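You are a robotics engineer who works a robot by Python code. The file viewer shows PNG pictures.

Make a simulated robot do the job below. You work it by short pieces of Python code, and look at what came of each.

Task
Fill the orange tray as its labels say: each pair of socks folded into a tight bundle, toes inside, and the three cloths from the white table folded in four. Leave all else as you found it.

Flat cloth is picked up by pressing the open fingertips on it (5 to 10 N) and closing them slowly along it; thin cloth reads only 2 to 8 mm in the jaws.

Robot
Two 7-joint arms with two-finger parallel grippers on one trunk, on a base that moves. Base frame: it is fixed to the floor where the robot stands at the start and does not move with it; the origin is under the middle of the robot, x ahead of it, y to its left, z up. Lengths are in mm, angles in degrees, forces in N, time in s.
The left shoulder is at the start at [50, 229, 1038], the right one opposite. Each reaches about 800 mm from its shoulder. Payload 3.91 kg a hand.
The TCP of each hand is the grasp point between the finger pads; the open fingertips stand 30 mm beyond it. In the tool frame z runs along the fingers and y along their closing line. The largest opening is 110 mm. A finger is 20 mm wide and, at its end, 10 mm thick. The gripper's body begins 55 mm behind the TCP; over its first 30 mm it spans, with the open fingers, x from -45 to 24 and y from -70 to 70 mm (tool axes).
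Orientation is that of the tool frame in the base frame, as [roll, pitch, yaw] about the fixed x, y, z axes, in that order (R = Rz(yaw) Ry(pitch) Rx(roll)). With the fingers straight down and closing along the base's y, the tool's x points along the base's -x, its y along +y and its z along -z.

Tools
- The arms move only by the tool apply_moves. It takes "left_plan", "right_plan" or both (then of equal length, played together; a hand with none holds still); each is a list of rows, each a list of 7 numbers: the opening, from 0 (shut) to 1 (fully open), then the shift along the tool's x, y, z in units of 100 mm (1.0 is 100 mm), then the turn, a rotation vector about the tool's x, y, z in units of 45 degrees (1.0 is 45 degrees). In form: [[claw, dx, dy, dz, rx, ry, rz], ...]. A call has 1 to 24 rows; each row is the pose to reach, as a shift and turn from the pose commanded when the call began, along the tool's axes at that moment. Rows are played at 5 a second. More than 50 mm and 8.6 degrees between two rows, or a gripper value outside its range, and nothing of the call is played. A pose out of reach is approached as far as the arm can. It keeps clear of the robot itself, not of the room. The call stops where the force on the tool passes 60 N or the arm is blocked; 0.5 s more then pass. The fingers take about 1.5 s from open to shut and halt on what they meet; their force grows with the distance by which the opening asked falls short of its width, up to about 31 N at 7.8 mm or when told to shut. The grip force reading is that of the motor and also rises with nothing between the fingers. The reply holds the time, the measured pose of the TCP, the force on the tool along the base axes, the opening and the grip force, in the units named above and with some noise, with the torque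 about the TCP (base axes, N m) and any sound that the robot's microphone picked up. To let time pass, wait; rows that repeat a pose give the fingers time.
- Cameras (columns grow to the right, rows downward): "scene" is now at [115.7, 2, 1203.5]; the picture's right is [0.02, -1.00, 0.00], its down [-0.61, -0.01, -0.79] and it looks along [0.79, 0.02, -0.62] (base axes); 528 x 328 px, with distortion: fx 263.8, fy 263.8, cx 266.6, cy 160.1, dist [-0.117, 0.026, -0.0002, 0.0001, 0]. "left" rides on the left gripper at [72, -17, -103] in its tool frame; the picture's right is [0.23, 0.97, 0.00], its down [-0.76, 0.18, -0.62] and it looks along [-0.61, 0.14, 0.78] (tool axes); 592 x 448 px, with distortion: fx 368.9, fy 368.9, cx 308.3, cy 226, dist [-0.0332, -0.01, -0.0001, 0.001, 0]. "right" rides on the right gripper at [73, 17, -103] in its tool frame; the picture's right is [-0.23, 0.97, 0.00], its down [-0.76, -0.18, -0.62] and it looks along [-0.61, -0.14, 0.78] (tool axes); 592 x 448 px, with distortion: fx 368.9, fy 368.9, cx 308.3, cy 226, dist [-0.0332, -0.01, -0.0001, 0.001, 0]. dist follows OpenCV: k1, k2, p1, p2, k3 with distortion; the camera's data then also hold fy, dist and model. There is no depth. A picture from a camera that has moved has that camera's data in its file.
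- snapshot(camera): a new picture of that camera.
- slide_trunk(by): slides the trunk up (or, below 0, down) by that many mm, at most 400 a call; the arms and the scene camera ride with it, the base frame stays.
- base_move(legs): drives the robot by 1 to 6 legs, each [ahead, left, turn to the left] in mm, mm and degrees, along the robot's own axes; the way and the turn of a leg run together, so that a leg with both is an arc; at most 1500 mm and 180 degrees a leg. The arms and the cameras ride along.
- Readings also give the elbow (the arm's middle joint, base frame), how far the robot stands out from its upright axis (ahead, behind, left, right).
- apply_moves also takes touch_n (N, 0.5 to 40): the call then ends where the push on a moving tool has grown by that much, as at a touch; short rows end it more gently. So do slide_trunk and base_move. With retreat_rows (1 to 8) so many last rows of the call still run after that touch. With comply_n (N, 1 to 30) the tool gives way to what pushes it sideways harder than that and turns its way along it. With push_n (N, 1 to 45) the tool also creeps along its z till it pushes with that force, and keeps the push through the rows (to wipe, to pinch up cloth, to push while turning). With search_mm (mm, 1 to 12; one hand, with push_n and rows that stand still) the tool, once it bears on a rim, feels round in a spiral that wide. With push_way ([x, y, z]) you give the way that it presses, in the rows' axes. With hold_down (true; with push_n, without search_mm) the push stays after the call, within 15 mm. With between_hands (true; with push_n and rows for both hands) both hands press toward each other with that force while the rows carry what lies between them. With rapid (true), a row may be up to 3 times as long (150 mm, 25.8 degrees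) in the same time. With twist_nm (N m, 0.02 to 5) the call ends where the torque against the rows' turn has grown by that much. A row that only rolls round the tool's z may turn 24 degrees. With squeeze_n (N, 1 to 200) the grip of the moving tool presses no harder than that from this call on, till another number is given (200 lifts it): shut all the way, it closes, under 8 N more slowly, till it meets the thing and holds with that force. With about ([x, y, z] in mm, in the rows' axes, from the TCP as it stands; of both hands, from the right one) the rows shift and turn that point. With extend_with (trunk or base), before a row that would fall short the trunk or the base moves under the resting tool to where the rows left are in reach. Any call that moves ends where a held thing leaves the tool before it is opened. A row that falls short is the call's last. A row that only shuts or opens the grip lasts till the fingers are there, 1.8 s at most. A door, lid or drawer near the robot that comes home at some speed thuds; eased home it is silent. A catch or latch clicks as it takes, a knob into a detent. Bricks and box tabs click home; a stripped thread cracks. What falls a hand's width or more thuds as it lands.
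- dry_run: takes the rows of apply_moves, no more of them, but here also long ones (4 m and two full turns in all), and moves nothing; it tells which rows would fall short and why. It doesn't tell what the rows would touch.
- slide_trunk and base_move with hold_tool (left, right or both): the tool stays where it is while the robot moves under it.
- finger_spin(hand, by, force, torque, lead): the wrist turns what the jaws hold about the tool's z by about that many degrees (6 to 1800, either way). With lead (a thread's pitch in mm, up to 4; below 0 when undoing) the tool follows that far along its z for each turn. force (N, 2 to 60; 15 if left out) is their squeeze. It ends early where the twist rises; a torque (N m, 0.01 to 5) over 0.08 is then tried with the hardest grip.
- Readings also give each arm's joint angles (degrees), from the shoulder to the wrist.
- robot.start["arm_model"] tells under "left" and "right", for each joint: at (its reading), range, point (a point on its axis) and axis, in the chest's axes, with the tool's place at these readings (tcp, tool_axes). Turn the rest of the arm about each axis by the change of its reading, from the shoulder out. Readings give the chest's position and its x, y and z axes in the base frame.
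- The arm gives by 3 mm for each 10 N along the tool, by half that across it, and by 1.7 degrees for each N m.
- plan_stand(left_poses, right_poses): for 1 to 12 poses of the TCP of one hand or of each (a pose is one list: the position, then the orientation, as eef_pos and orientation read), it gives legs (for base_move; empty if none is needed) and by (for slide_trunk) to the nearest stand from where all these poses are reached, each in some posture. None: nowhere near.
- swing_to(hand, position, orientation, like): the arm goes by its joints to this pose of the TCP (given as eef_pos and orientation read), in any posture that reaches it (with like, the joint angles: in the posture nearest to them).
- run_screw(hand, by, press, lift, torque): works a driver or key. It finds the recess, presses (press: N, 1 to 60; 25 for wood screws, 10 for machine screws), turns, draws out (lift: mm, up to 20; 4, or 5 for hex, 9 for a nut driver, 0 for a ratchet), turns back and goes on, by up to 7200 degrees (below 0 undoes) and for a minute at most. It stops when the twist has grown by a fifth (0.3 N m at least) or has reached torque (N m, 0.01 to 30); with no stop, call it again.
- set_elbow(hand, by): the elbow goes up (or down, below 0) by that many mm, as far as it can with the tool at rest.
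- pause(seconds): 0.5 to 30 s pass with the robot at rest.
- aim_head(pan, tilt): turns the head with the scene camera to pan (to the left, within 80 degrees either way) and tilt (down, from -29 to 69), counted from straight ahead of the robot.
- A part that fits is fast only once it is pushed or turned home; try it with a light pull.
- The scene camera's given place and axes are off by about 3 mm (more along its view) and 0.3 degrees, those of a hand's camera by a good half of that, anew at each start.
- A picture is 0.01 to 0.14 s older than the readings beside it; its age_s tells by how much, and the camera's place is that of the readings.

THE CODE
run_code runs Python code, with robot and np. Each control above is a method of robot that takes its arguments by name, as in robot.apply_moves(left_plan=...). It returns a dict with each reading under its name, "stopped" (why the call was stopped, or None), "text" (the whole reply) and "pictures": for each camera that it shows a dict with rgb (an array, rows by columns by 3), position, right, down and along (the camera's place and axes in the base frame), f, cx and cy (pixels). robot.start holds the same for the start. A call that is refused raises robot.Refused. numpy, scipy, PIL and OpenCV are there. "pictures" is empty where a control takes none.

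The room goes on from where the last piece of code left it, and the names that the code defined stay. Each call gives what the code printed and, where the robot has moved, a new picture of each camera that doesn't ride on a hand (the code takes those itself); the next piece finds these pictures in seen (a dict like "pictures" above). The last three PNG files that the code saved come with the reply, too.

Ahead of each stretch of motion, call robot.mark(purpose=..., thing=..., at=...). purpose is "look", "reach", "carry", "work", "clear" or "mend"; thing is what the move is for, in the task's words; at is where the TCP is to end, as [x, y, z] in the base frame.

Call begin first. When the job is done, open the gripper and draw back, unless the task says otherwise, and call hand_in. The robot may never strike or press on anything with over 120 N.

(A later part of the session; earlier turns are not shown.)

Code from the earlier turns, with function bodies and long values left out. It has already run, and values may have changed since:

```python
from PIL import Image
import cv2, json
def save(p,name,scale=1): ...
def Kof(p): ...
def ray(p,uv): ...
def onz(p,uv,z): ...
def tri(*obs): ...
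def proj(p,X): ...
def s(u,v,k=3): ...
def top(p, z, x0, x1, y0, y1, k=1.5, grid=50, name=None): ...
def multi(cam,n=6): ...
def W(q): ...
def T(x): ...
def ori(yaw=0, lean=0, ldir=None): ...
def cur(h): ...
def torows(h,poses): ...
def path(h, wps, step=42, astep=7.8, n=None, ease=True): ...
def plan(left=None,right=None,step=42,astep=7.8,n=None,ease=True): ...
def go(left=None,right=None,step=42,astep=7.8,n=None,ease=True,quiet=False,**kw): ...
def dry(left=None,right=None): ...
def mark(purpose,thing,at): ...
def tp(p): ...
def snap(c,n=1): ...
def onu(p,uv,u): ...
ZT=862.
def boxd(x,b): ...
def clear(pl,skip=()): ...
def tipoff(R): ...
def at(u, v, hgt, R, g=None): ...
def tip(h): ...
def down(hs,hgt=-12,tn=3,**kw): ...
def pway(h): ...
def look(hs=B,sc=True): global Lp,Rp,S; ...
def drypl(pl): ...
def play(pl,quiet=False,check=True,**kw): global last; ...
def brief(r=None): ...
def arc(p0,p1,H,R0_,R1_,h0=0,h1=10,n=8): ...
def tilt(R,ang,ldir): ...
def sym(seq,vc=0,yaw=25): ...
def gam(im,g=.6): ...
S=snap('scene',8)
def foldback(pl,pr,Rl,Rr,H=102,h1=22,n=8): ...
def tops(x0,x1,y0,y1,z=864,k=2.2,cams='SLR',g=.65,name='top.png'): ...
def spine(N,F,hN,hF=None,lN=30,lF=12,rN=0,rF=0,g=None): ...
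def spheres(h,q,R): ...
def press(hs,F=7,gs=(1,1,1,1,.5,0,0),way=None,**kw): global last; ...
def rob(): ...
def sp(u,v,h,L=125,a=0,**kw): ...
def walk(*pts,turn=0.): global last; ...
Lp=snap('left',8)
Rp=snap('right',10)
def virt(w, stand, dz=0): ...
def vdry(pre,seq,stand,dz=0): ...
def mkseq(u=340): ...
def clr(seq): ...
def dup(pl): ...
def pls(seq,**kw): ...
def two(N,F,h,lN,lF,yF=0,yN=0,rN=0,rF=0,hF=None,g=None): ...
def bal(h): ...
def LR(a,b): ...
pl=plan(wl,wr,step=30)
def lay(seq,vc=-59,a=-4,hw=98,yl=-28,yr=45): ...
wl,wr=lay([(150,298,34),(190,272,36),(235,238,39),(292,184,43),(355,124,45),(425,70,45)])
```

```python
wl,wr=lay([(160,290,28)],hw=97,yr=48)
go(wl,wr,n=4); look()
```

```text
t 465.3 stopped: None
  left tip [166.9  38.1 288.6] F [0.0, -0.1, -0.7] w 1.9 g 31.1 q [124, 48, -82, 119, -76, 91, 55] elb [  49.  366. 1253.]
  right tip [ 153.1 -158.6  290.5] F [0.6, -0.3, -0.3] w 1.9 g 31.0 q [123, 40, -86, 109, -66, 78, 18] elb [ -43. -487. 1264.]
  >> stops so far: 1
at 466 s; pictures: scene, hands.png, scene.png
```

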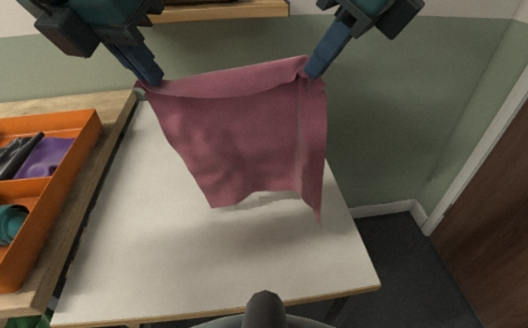

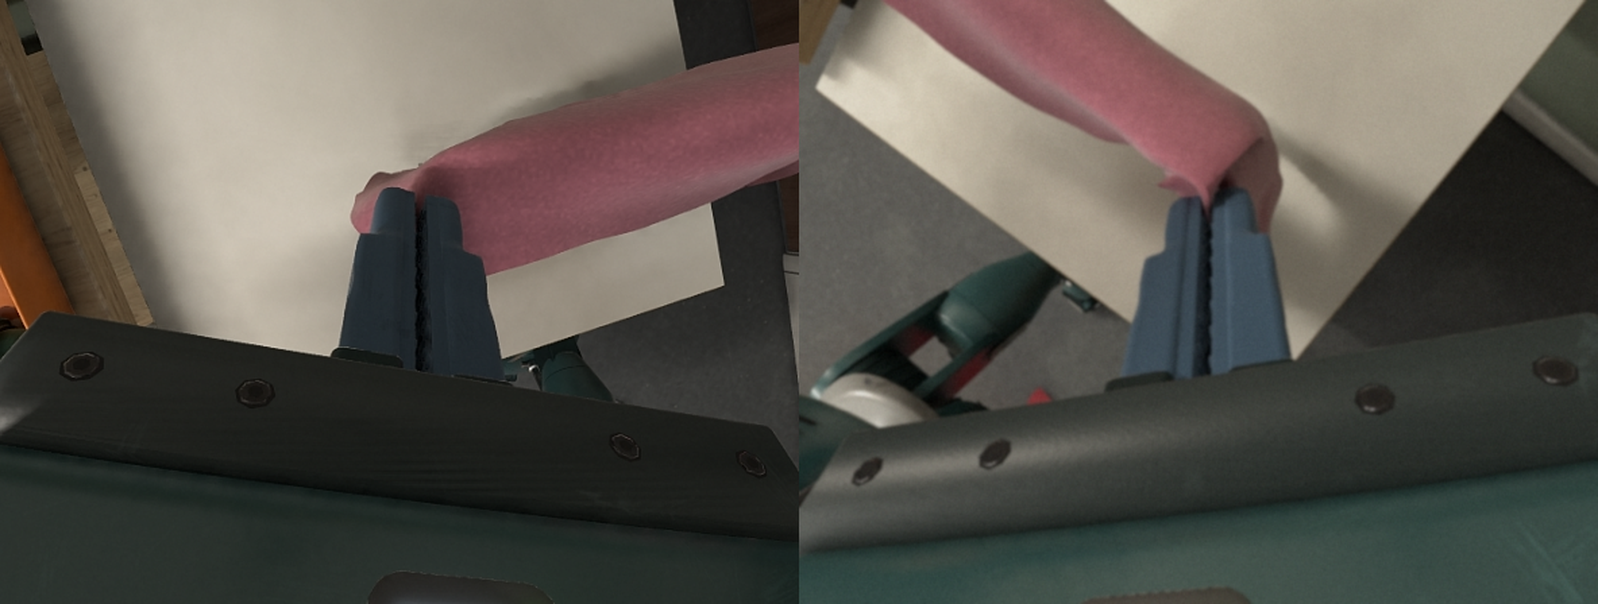

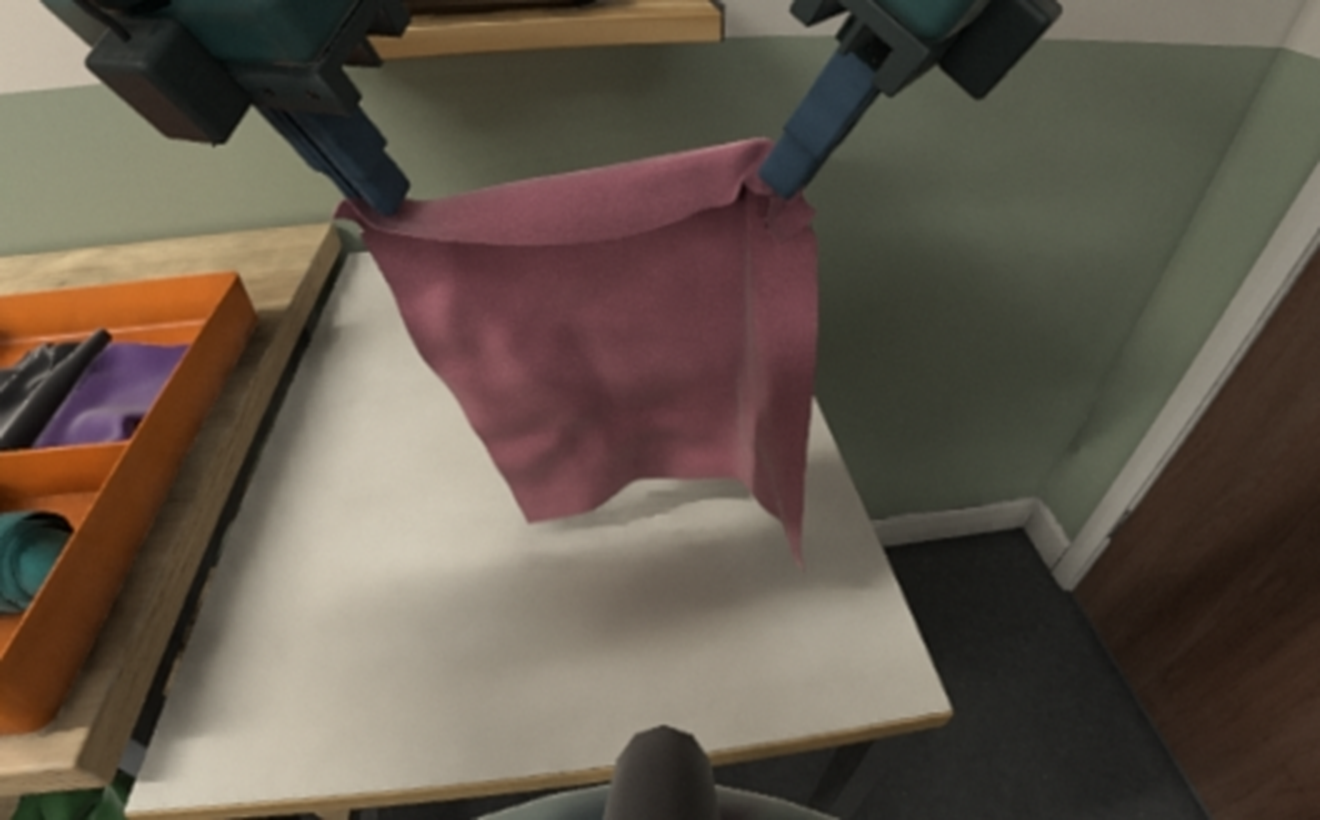

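```python
wl=[];wr=[]
for (u_,h,ln),vc in zip([(195,268,30),(238,236,34),(292,184,41),(355,122,45),(425,68,45)],(-55,-47,-38,-33,-33)):
    a,b=lay([(u_,h,ln)],vc=vc,hw=98,yr=48); wl+=a; wr+=b
pl=plan(wl,wr,step=24); dup(pl)
assert clear(pl)['l:shelf'][0]>15 and clear(pl)['r:shelf'][0]>15
mark('work','pink cloth',(wl[-1][0]+wr[-1][0])/2)
play(pl); look()
top(S,863,100,480,-240,140,k=2.4,grid=20,name='top.png');
```

```text
{'l:shelf': (27, 11), 'r:shelf': (29, 11)} every row is in reach
t 470.3 stopped: None
  left tip [430.3  45.3  67.1] F [0.4, -2.1, -0.3] w 1.9 g 30.8 q [91, 43, -97, 88, -113, 44, 36] elb [ 101.  340. 1125.]
  right tip [ 417.  -151.6   67.3] F [0.5, 1.2, -0.7] w 1.9 g 30.7 q [86, 21, -90, 62, -78, 45, -21] elb [  55. -409. 1104.]
  >> stops so far: 1
at 470 s; pictures: scene, hands.png, scene.png, top.png
```

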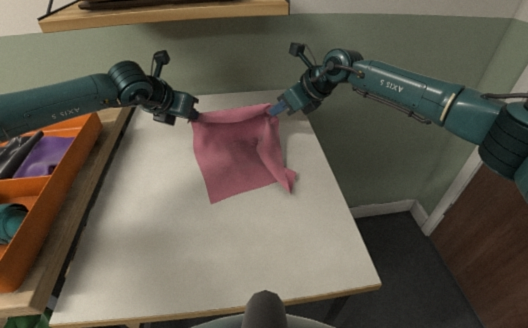

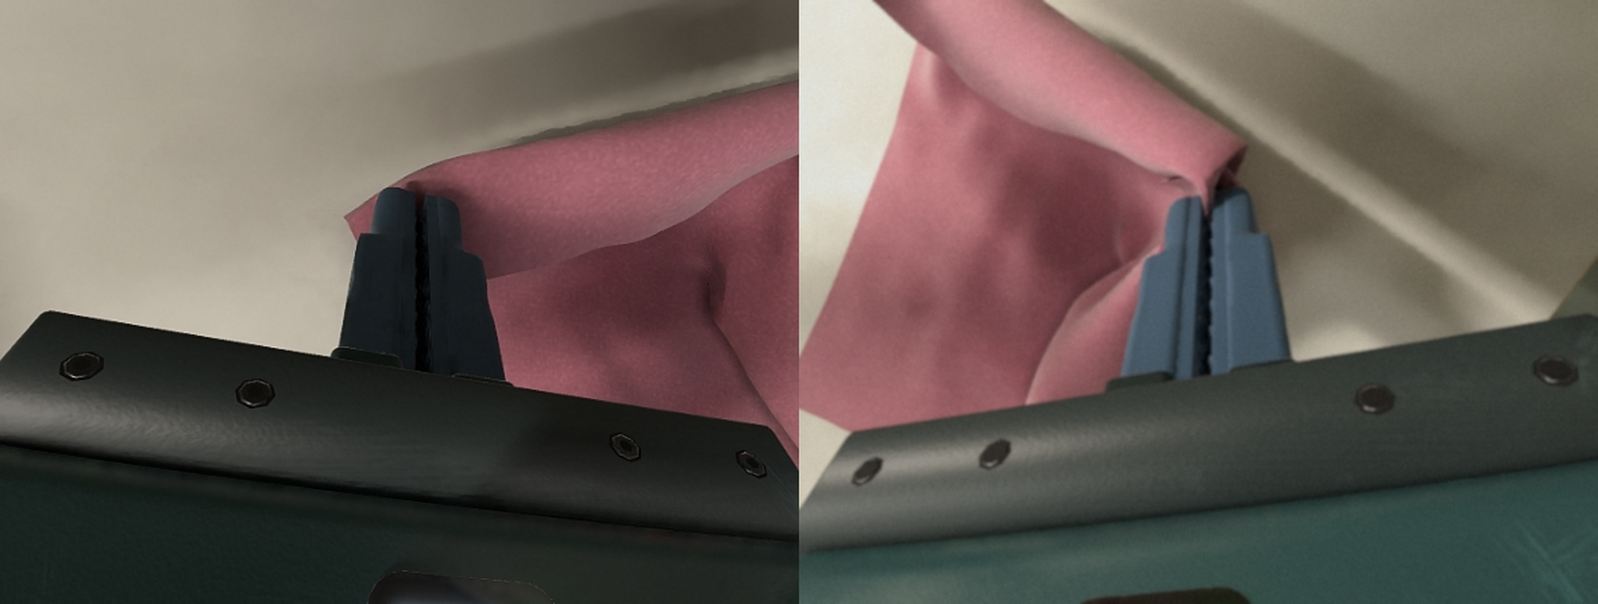

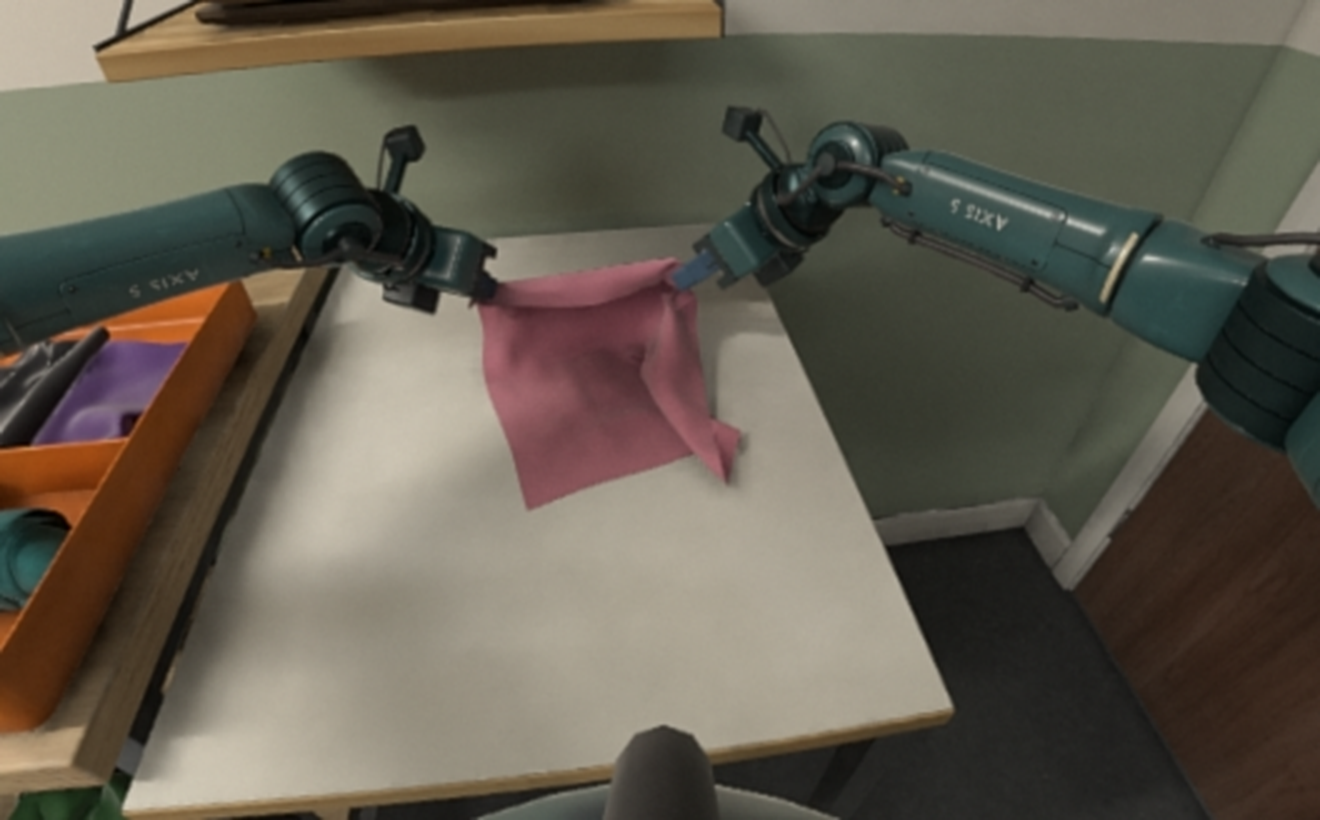

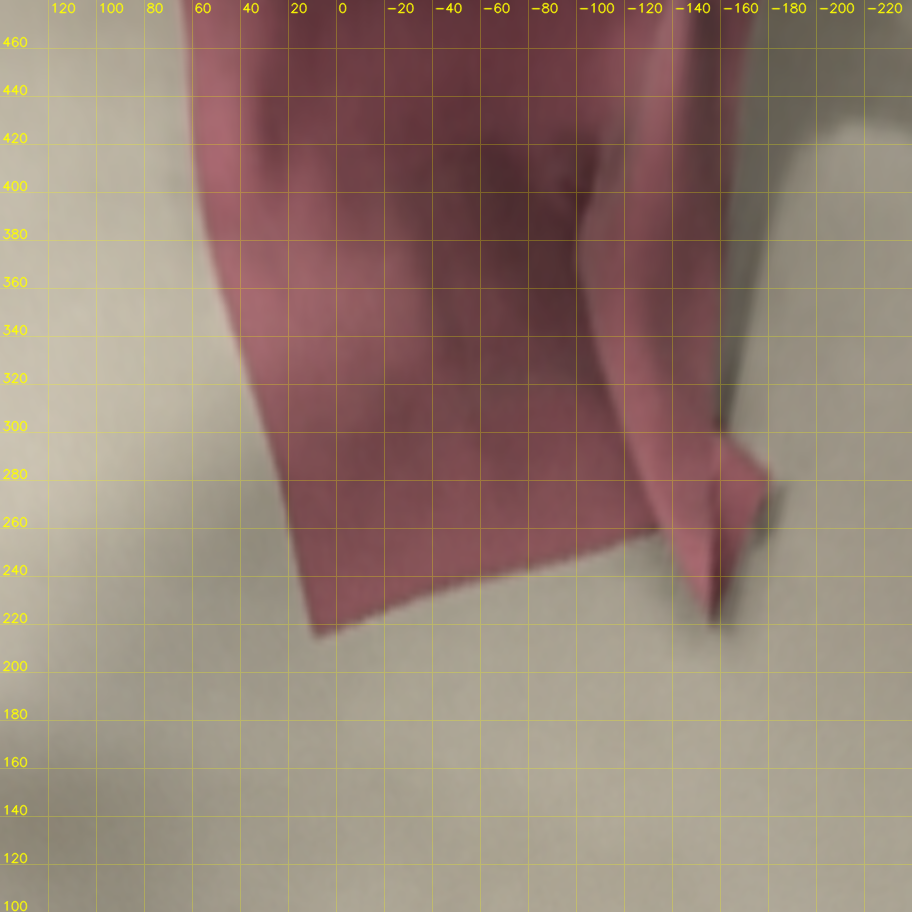

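```python
S=snap('scene',10)
a=cv2.resize(gam(S['rgb'],.8)[90:215,180:310],None,fx=7,fy=7,interpolation=cv2.INTER_CUBIC)
b=cv2.resize(gam(Rp['rgb'],.8)[60:310,130:360],None,fx=3.5,fy=3.5,interpolation=cv2.INTER_CUBIC)
Image.fromarray(np.hstack([a,b])).save('crop.png')
```

```text
at 470 s; pictures: crop.png
```

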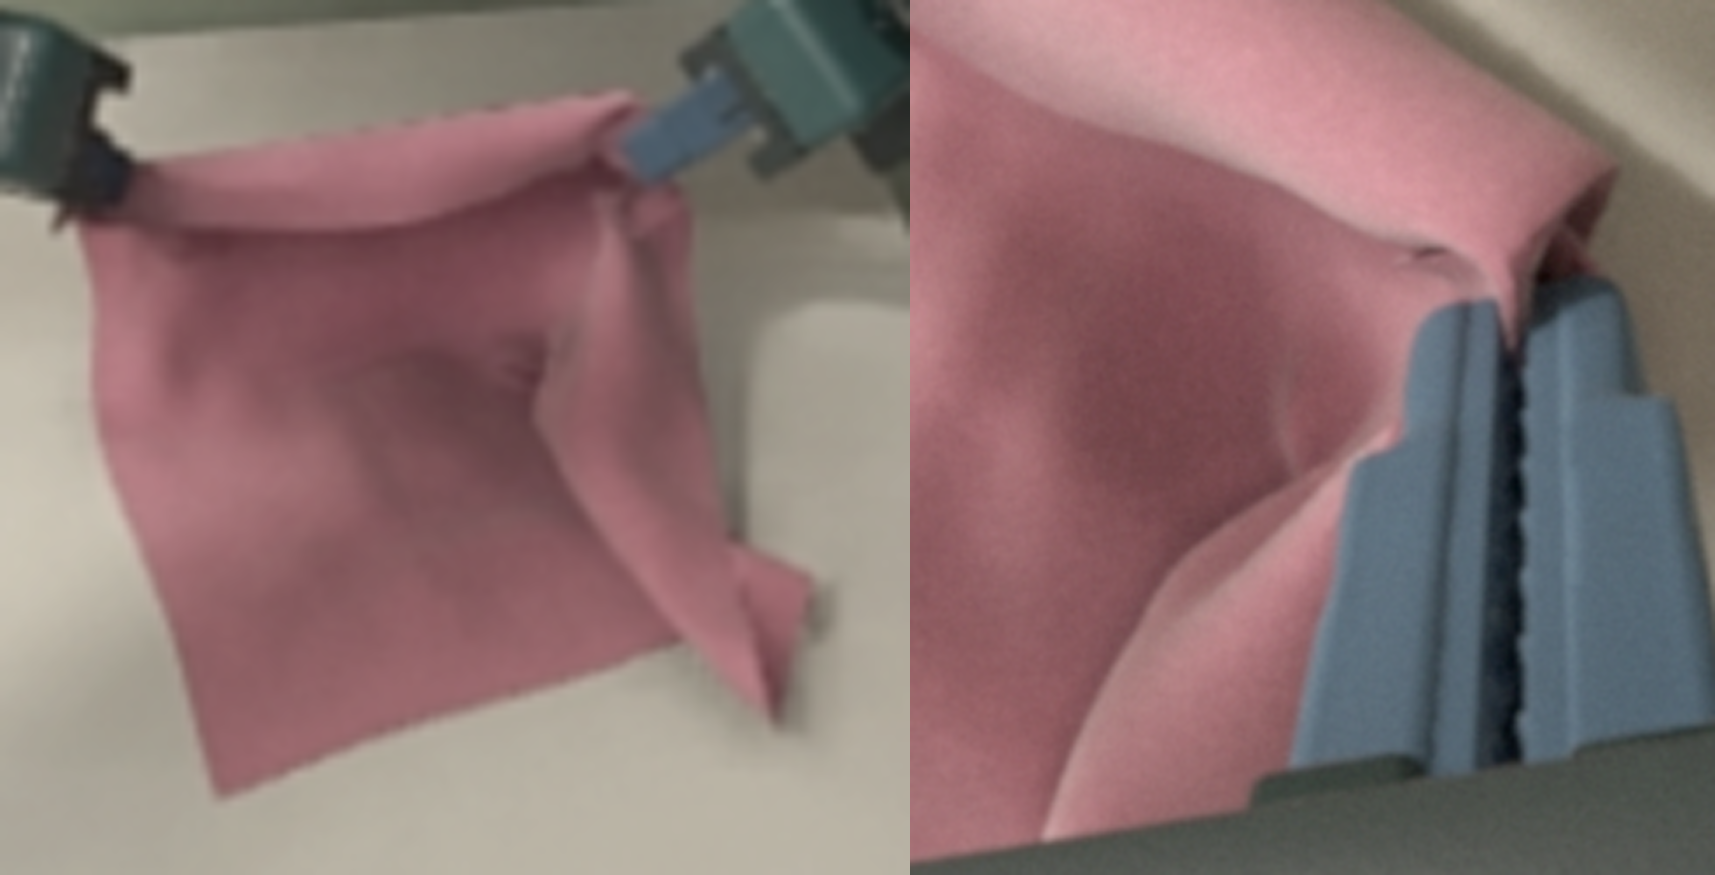

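```python
wl=[];wr=[]
for (u_,h,ln),vc,yr,hw in zip([(355,122,44),(290,186,38),(225,248,32),(150,296,26)],(-42,-52,-64,-75),(56,66,76,82),(98,98.5,99,99.5)):
    a,b=lay([(u_,h,ln)],vc=vc,hw=hw,yr=yr); wl+=a; wr+=b
pl=plan(wl,wr,step=32); dup(pl)
assert clear(pl)['l:shelf'][0]>15 and clear(pl).get('r:shelf',(99,))[0]>12
mark('mend','pink cloth',(wl[-1][0]+wr[-1][0])/2)
play(pl); look()
```

```text
{'l:shelf': (25, 2), 'r:shelf': (26, 2)} every row is in reach
t 473.4 stopped: None
  left tip [156.1  22.6 296.1] F [-0.1, 0.1, -0.7] w 1.9 g 31.0 q [124, 44, -80, 117, -74, 93, 58] elb [  56.  349. 1263.]
  right tip [ 142.5 -175.6  295.8] F [0.2, -0.3, -0.4] w 1.9 g 30.8 q [115, 40, -79, 100, -55, 88, -22] elb [ -28. -490. 1237.]
  >> stops so far: 1
at 474 s; pictures: scene, hands.png, scene.png
```

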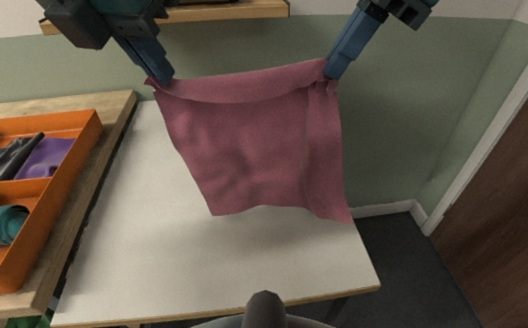

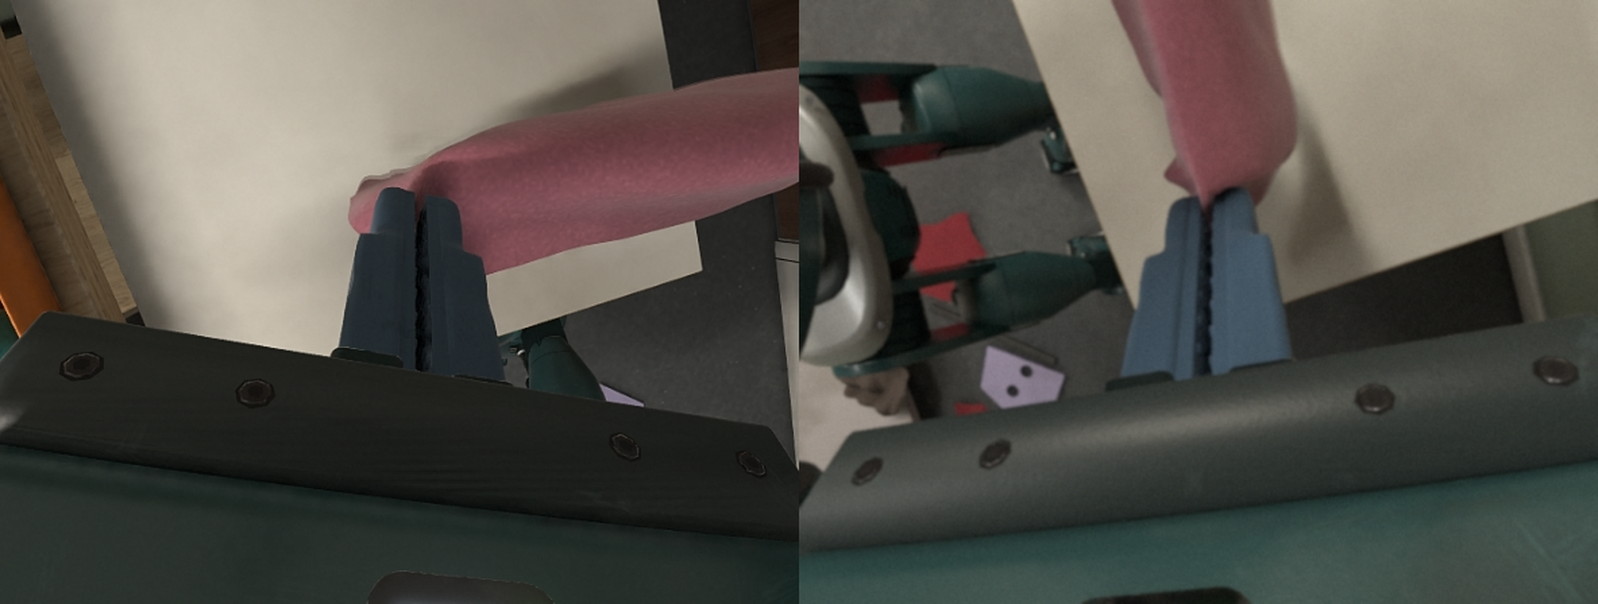

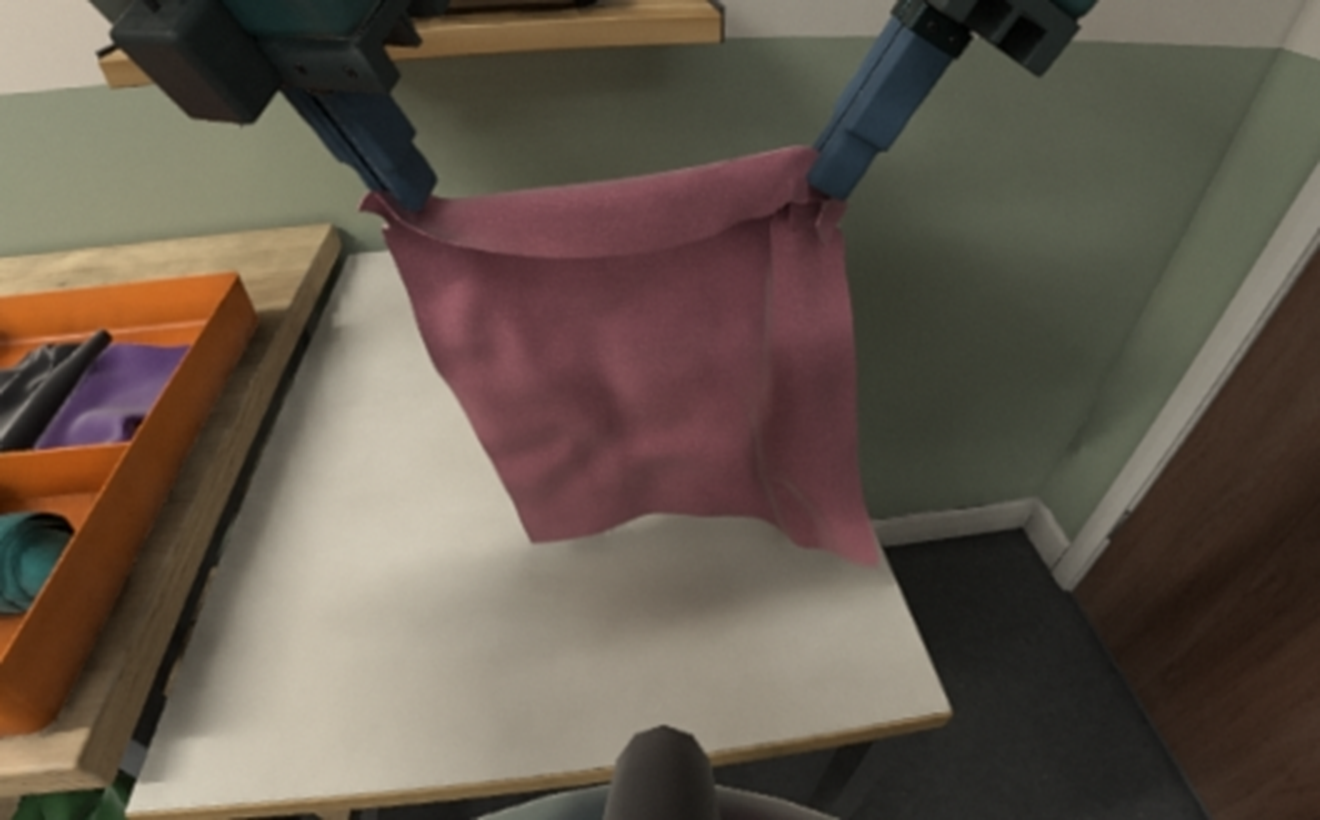

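```python
print('floor things',[onz(Rp,s(x-799,y,k=1.35),0).round() for x,y in [(950,245),(1020,375),(970,408),(875,385)]],rob())
wl=[];wr=[]
for (u_,h,ln),vc,a_,dh in zip([(168,288,27),(203,264,30),(243,234,34),(295,184,41),(355,122,45),(418,68,45)],(-52,-42,-38,-36,-36,-36),(-4,-5,-7,-9,-10,-10),(8,12,12,8,4,0)):
    d=np.array([np.cos(np.radians(a_)),np.sin(np.radians(a_))]); n=np.array([-d[1],d[0]]); c=np.array([u_,vc])
    wl.append(at(*(c+n*99.5),h,ori(-30,ln))); wr.append(at(*(c-n*99.5),h-dh,ori(80,min(ln,36))))
pl=plan(wl,wr,step=24); dup(pl)
assert clear(pl)['l:shelf'][0]>12 and clear(pl).get('r:shelf',(99,))[0]>12
mark('work','pink cloth',(wl[-1][0]+wr[-1][0])/2)
play(pl); look()
top(S,863,100,480,-240,140,k=2.4,grid=20,name='top.png');
```

```text
floor things [array([-715.,   -8.,    0.]), array([-681., -425.,    0.]), array([-882., -474.,    0.]), array([-1155.,  -312.,     0.])] [-246.82044952  -39.87161522   -7.7       ]
{'l:shelf': (19, 12), 'r:shelf': (16, 12)} every row is in reach
t 480.1 stopped: None
  left tip [435.6  63.1  67.6] F [-0.1, -0.5, -0.6] w 1.9 g 30.6 q [90, 45, -96, 86, -109, 43, 28] elb [  95.  349. 1120.]
  right tip [ 400.5 -134.    66.5] F [0.7, -0.4, -0.3] w 1.9 g 31.5 q [88, 2, -84, 24, -63, 76, -70] elb [  83. -308. 1112.]
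  >> stops so far: 1
at 480 s; pictures: scene, hands.png, scene.png, top.png
```

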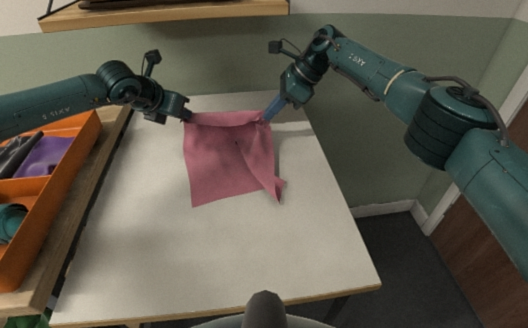

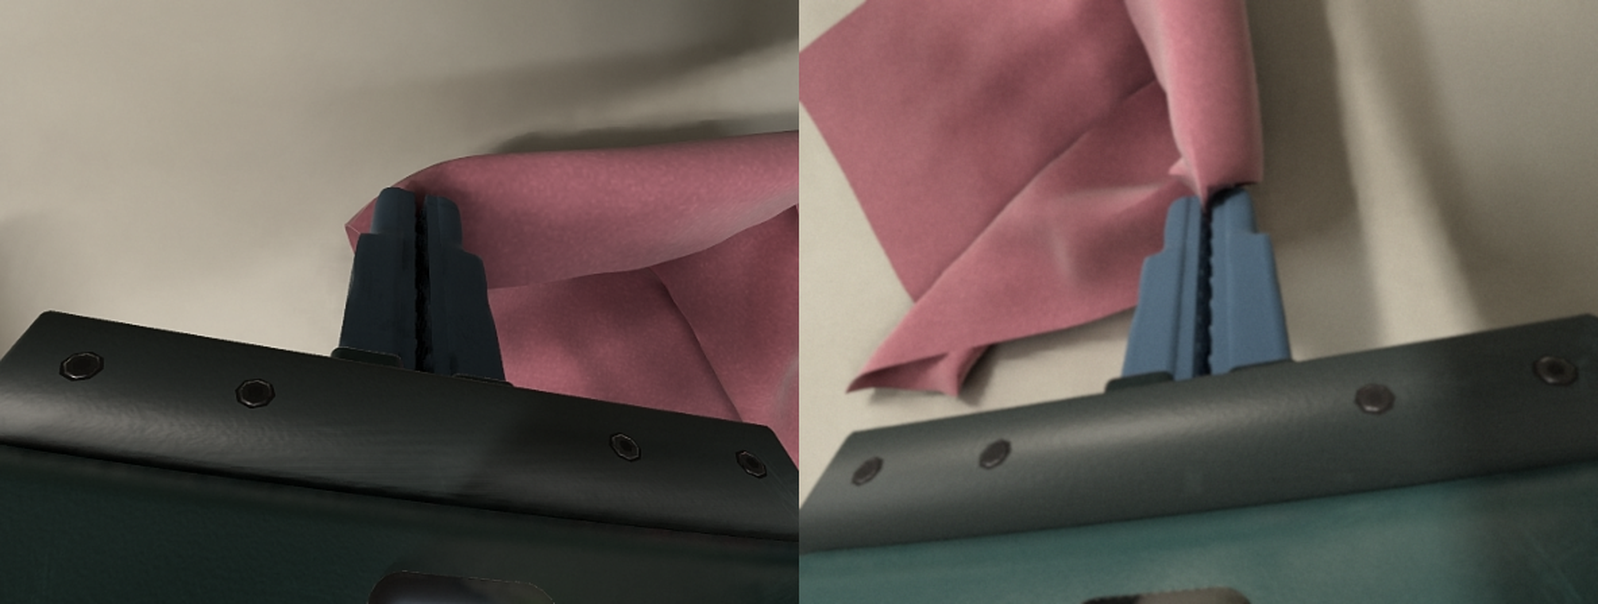

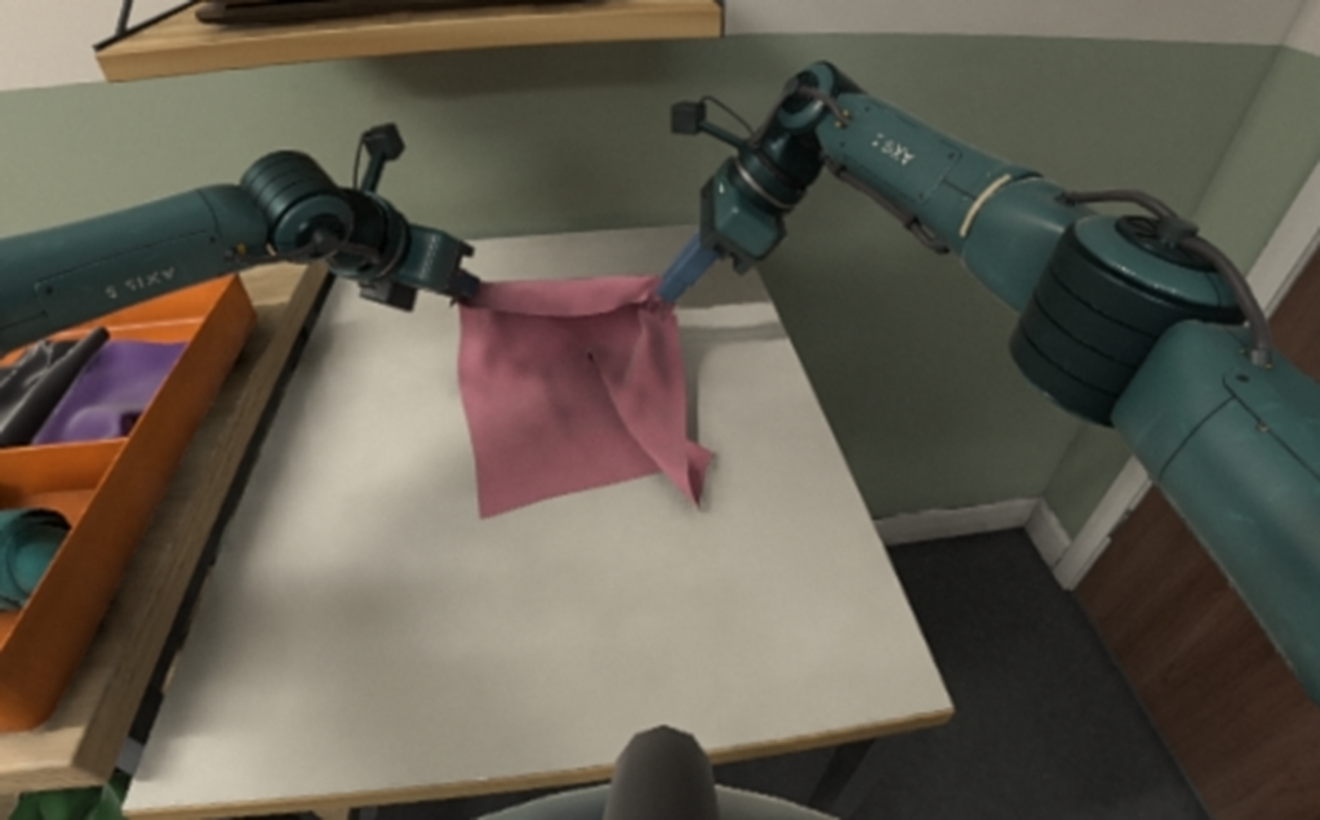

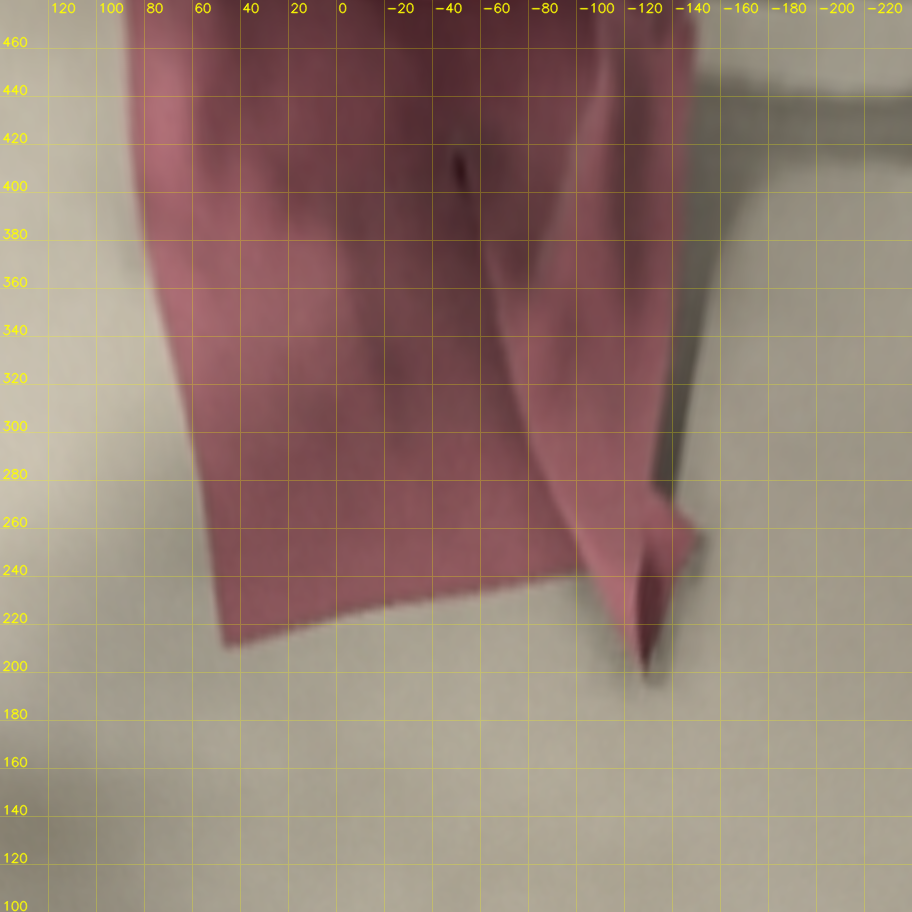

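```python
def along(px,pin):
    o,d=ray(S,s(*px,k=2.5)); P=np.array(pin)+[0,0,ZT]
    for t in range(330,520,20):
        X=o+d/np.linalg.norm(d)*t; print('  ',(X-[0,0,ZT]).round(),round(np.linalg.norm(X-P)))
print('hang3 BR');along((878,567),(142.5,-175.6,296))
print('hang3 BL');along((532,542),(156,22.6,296))
print('tip now',tri((S,s(699,508,k=2.5)),(Rp,s(848-799,389,k=1.35))),'fold pt',tri((S,s(712,455,k=2.5)),(Rp,s(956-799,395,k=1.35))),'left',tri((S,s(481,518,k=2.5)),(Rp,s(800-799,100,k=1.35))))
print(tip('right'))
Image.fromarray(cv2.resize(gam(Rp['rgb'],.8)[20:330,0:370],None,fx=3.5,fy=3.5,interpolation=cv2.INTER_CUBIC)).save('crop.png')
```

```text
hang3 BR
   [  27. -180.  158.] 180
   [  36. -188.  143.] 187
   [  46. -195.  127.] 196
   [  56. -202.  111.] 206
   [  65. -210.   95.] 218
   [  75. -217.   79.] 231
   [  85. -225.   63.] 245
   [  94. -232.   47.] 259
   [ 104. -239.   31.] 275
   [ 114. -247.   16.] 291
hang3 BL
   [ 64. -19. 158.] 171
   [ 76. -17. 142.] 178
   [ 88. -14. 127.] 186
   [100. -12. 111.] 197
   [112.  -9.  95.] 209
   [124.  -7.  79.] 222
   [135.  -5.  63.] 236
   [147.  -2.  47.] 250
   [159.   0.  31.] 266
   [171.   2.  15.] 282
tip now (array([ 193.1, -127.1,  869.5]), [1.1, 1.1]) fold pt (array([ 249.2, -148.6,  868.9]), [0.6, 0.6]) left (array([210.2,  38.5, 856.5]), [9.4, 9.4])
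[ 400.51538775 -134.00558762   66.50780895]
at 480 s; pictures: crop.png
```

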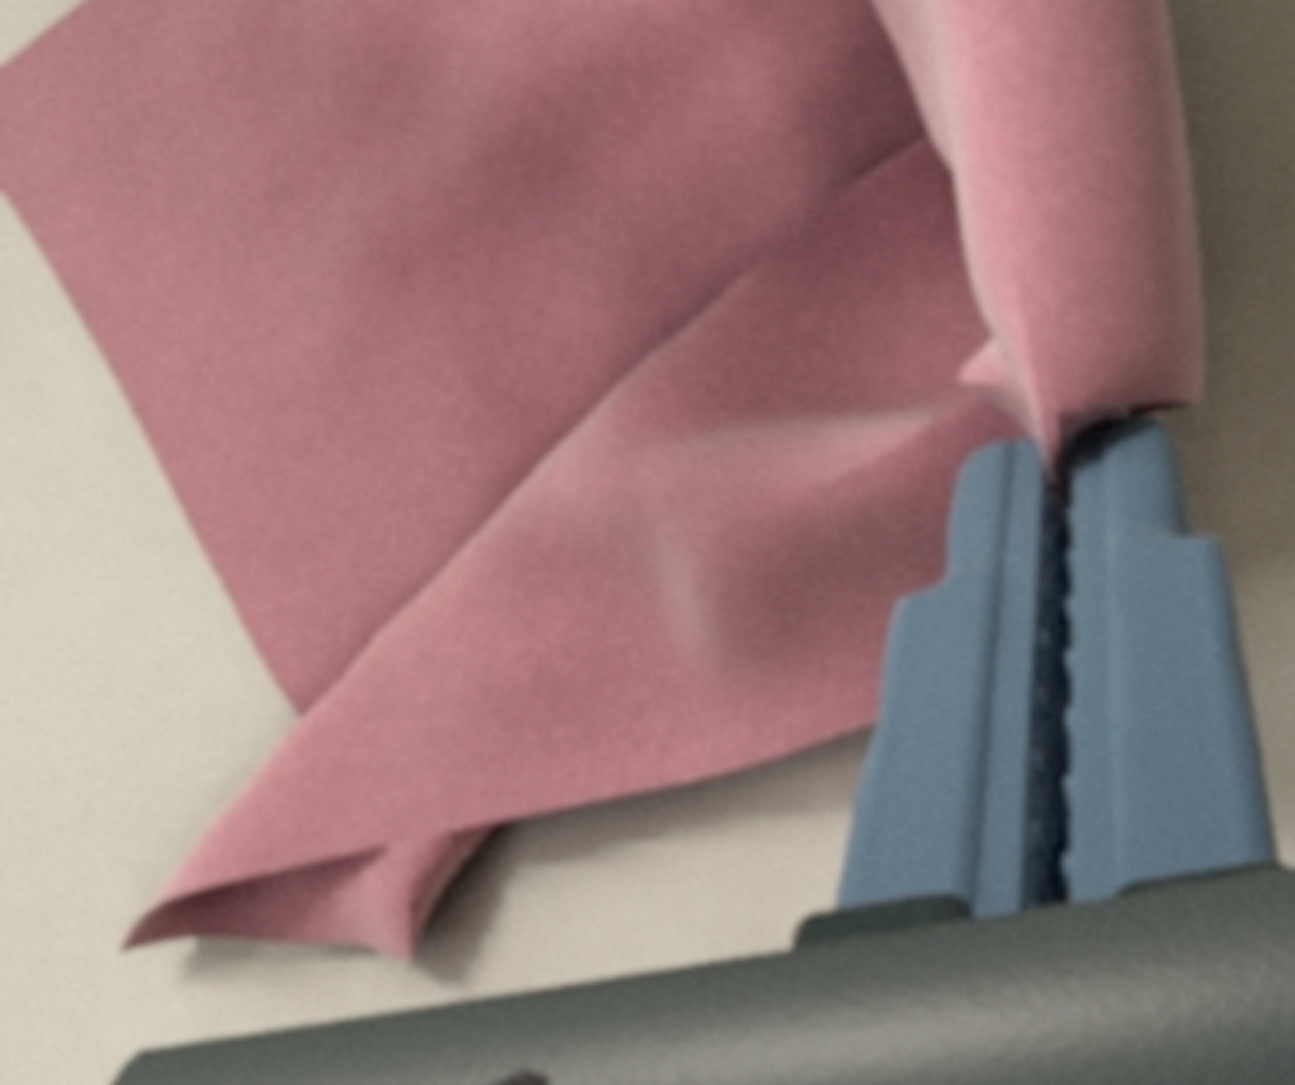

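```python
RL=ori(-32,24); RR=ori(66,28)
wl,wr=foldback((150,48),(138,-148),RL,RR,H=112,h1=18)
wl.append(at(148,48,4,RL)); wr.append(at(136,-148,4,RR))
pl=plan(wl,wr,step=32); dup(pl); print(len(pl['left']))
assert clear(pl)['l:shelf'][0]>12 and clear(pl).get('r:shelf',(99,))[0]>10
```

```text
{'l:shelf': (27, 2), 'r:shelf': (28, 2)} every row is in reach
12
at 480 s; pictures: scene
```

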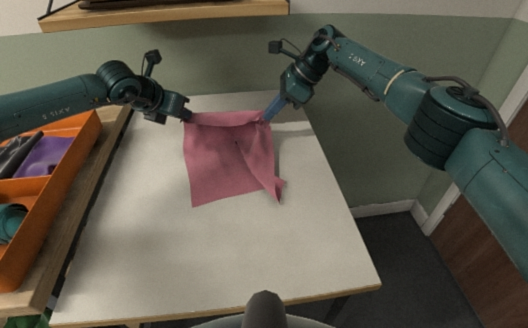

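```python
mark('mend','pink cloth',(wl[-1][0]+wr[-1][0])/2)
play(pl,quiet=True)
go(None,[(None,None,.3)],quiet=True)
go(None,[at(134,-150,25,RR),at(132,-170,50,ori(40,30),.28)],step=20)
look()
tops(70,330,-260,100,z=864,k=2.2,cams='SR',g=.8)
```

```text
t 485.6 stopped: None
  left tip [147.3  47.6   3.9] F [-0.1, 0.0, -0.2] w 1.9 g 30.9 q [90, 54, -103, 137, -122, 70, 65] elb [  66.  387. 1120.]
  right tip [ 131.9 -169.9   50.4] F [0.7, -0.3, -0.2] w 30.0 g 0.0 q [96, 48, -101, 133, -112, 60, 44] elb [ -36. -521. 1145.]
  >> stops so far: 1
at 486 s; pictures: scene, hands.png, scene.png, top.png
```

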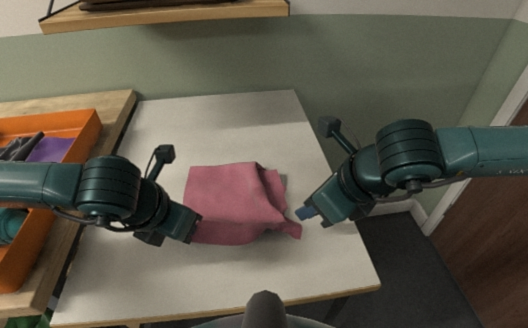

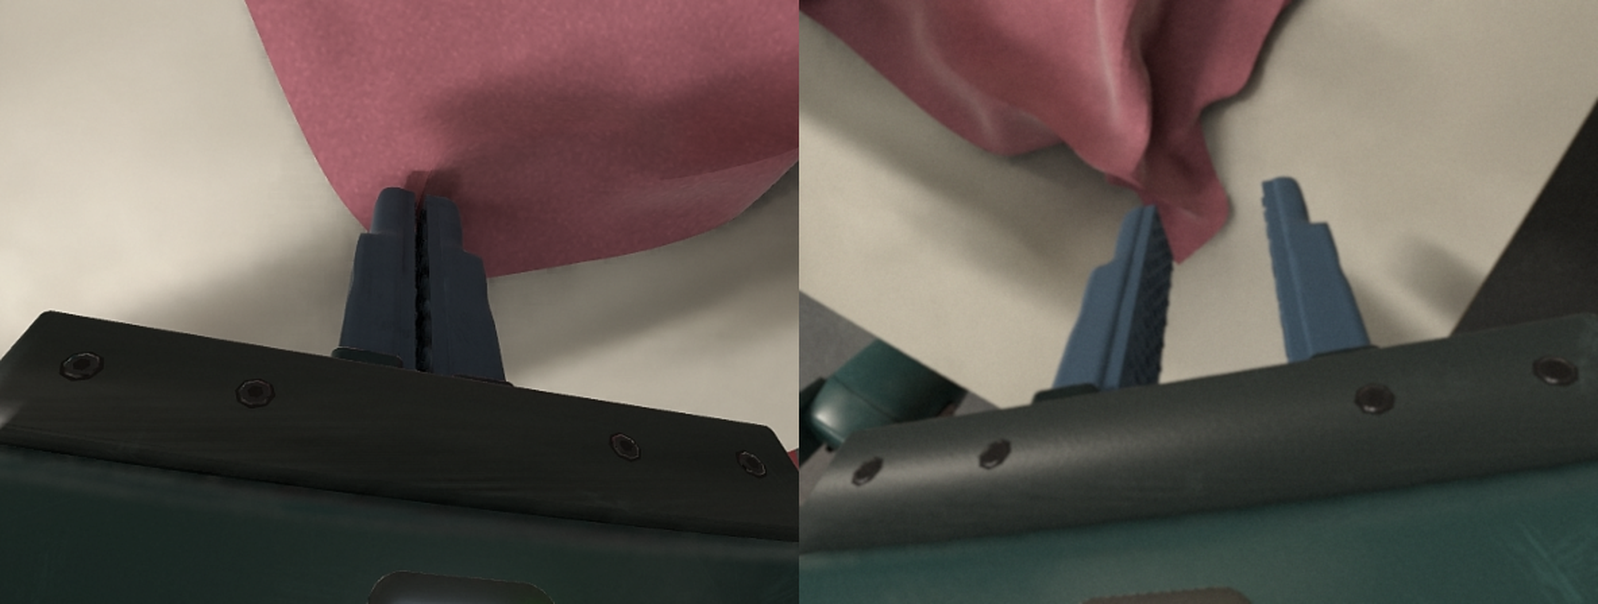

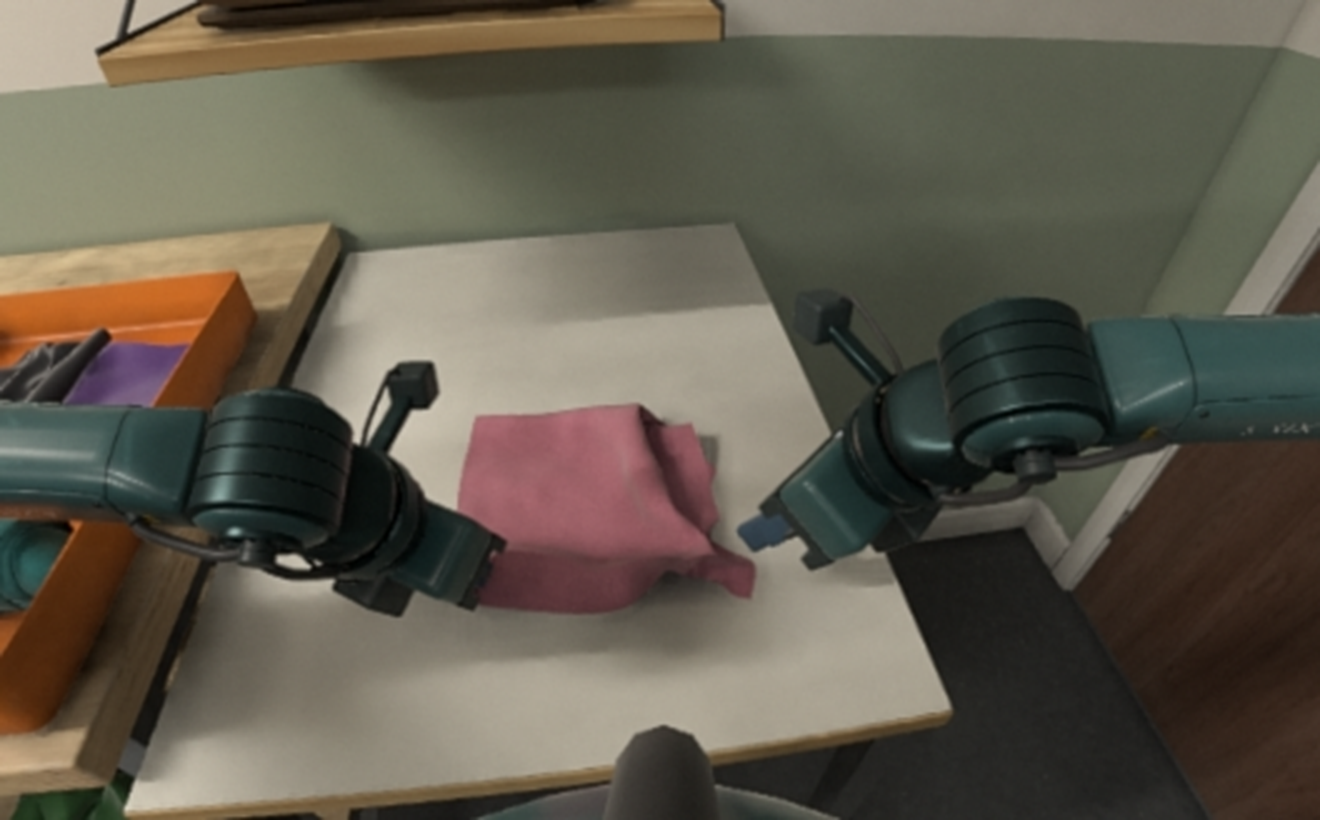

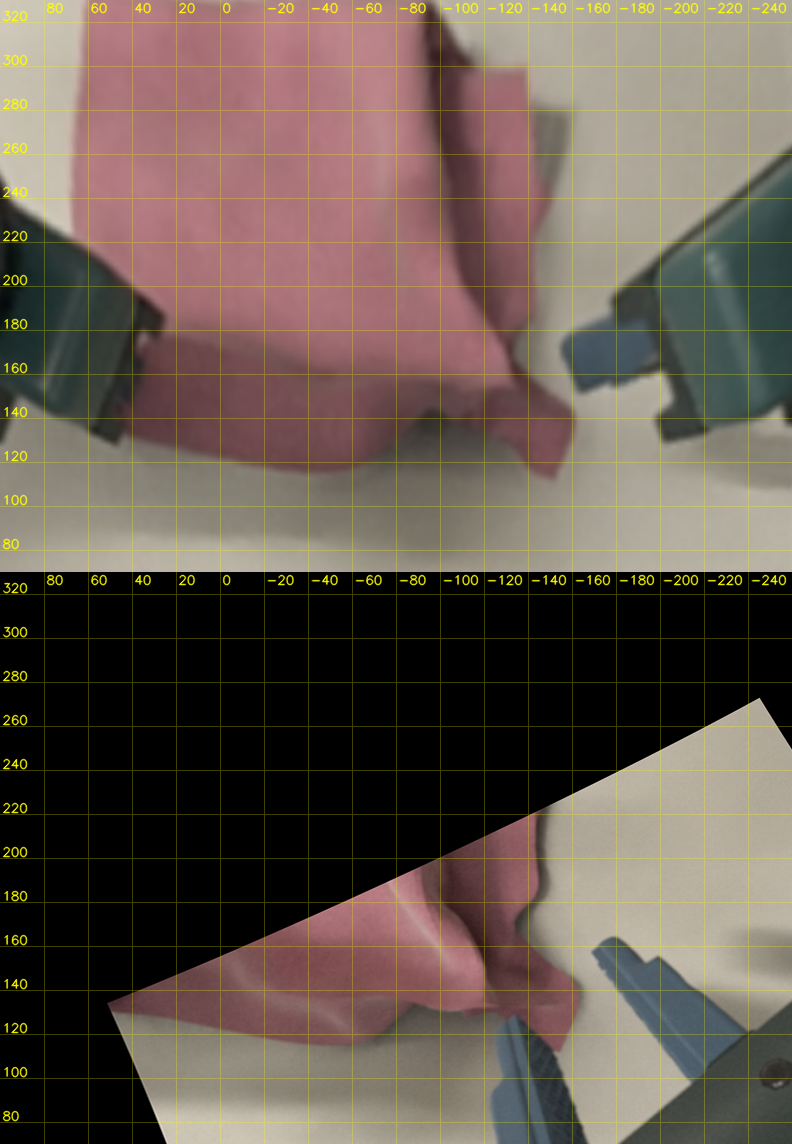

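```python
Rb=Rp
RR=ori(-5,26)
w=[at(135,-152,42,ori(15,28),.26),at(138,-146,26,RR,.26)]
pl=plan(None,w); dup(pl)
assert clear(pl)['hands'][0]>10
play(pl); look(['right'],sc=False)
tops(90,210,-200,-80,z=864,k=5,cams='SR',g=.8)
```

```text
{'hands': (59, 6)} every row is in reach
t 487.4 stopped: None
  left tip [147.4  47.3   3.9] F [-0.2, 0.0, -0.2] w 1.9 g 31.5 q [90, 54, -103, 137, -122, 70, 66] elb [  66.  387. 1120.]
  right tip [ 138.6 -145.8   25.7] F [0.9, -0.2, -0.2] w 30.0 g 0.1 q [91, 27, -99, 127, -120, 86, 100] elb [  40. -436. 1131.]
  >> stops so far: 1
at 487 s; pictures: scene, hands.png, top.png
```

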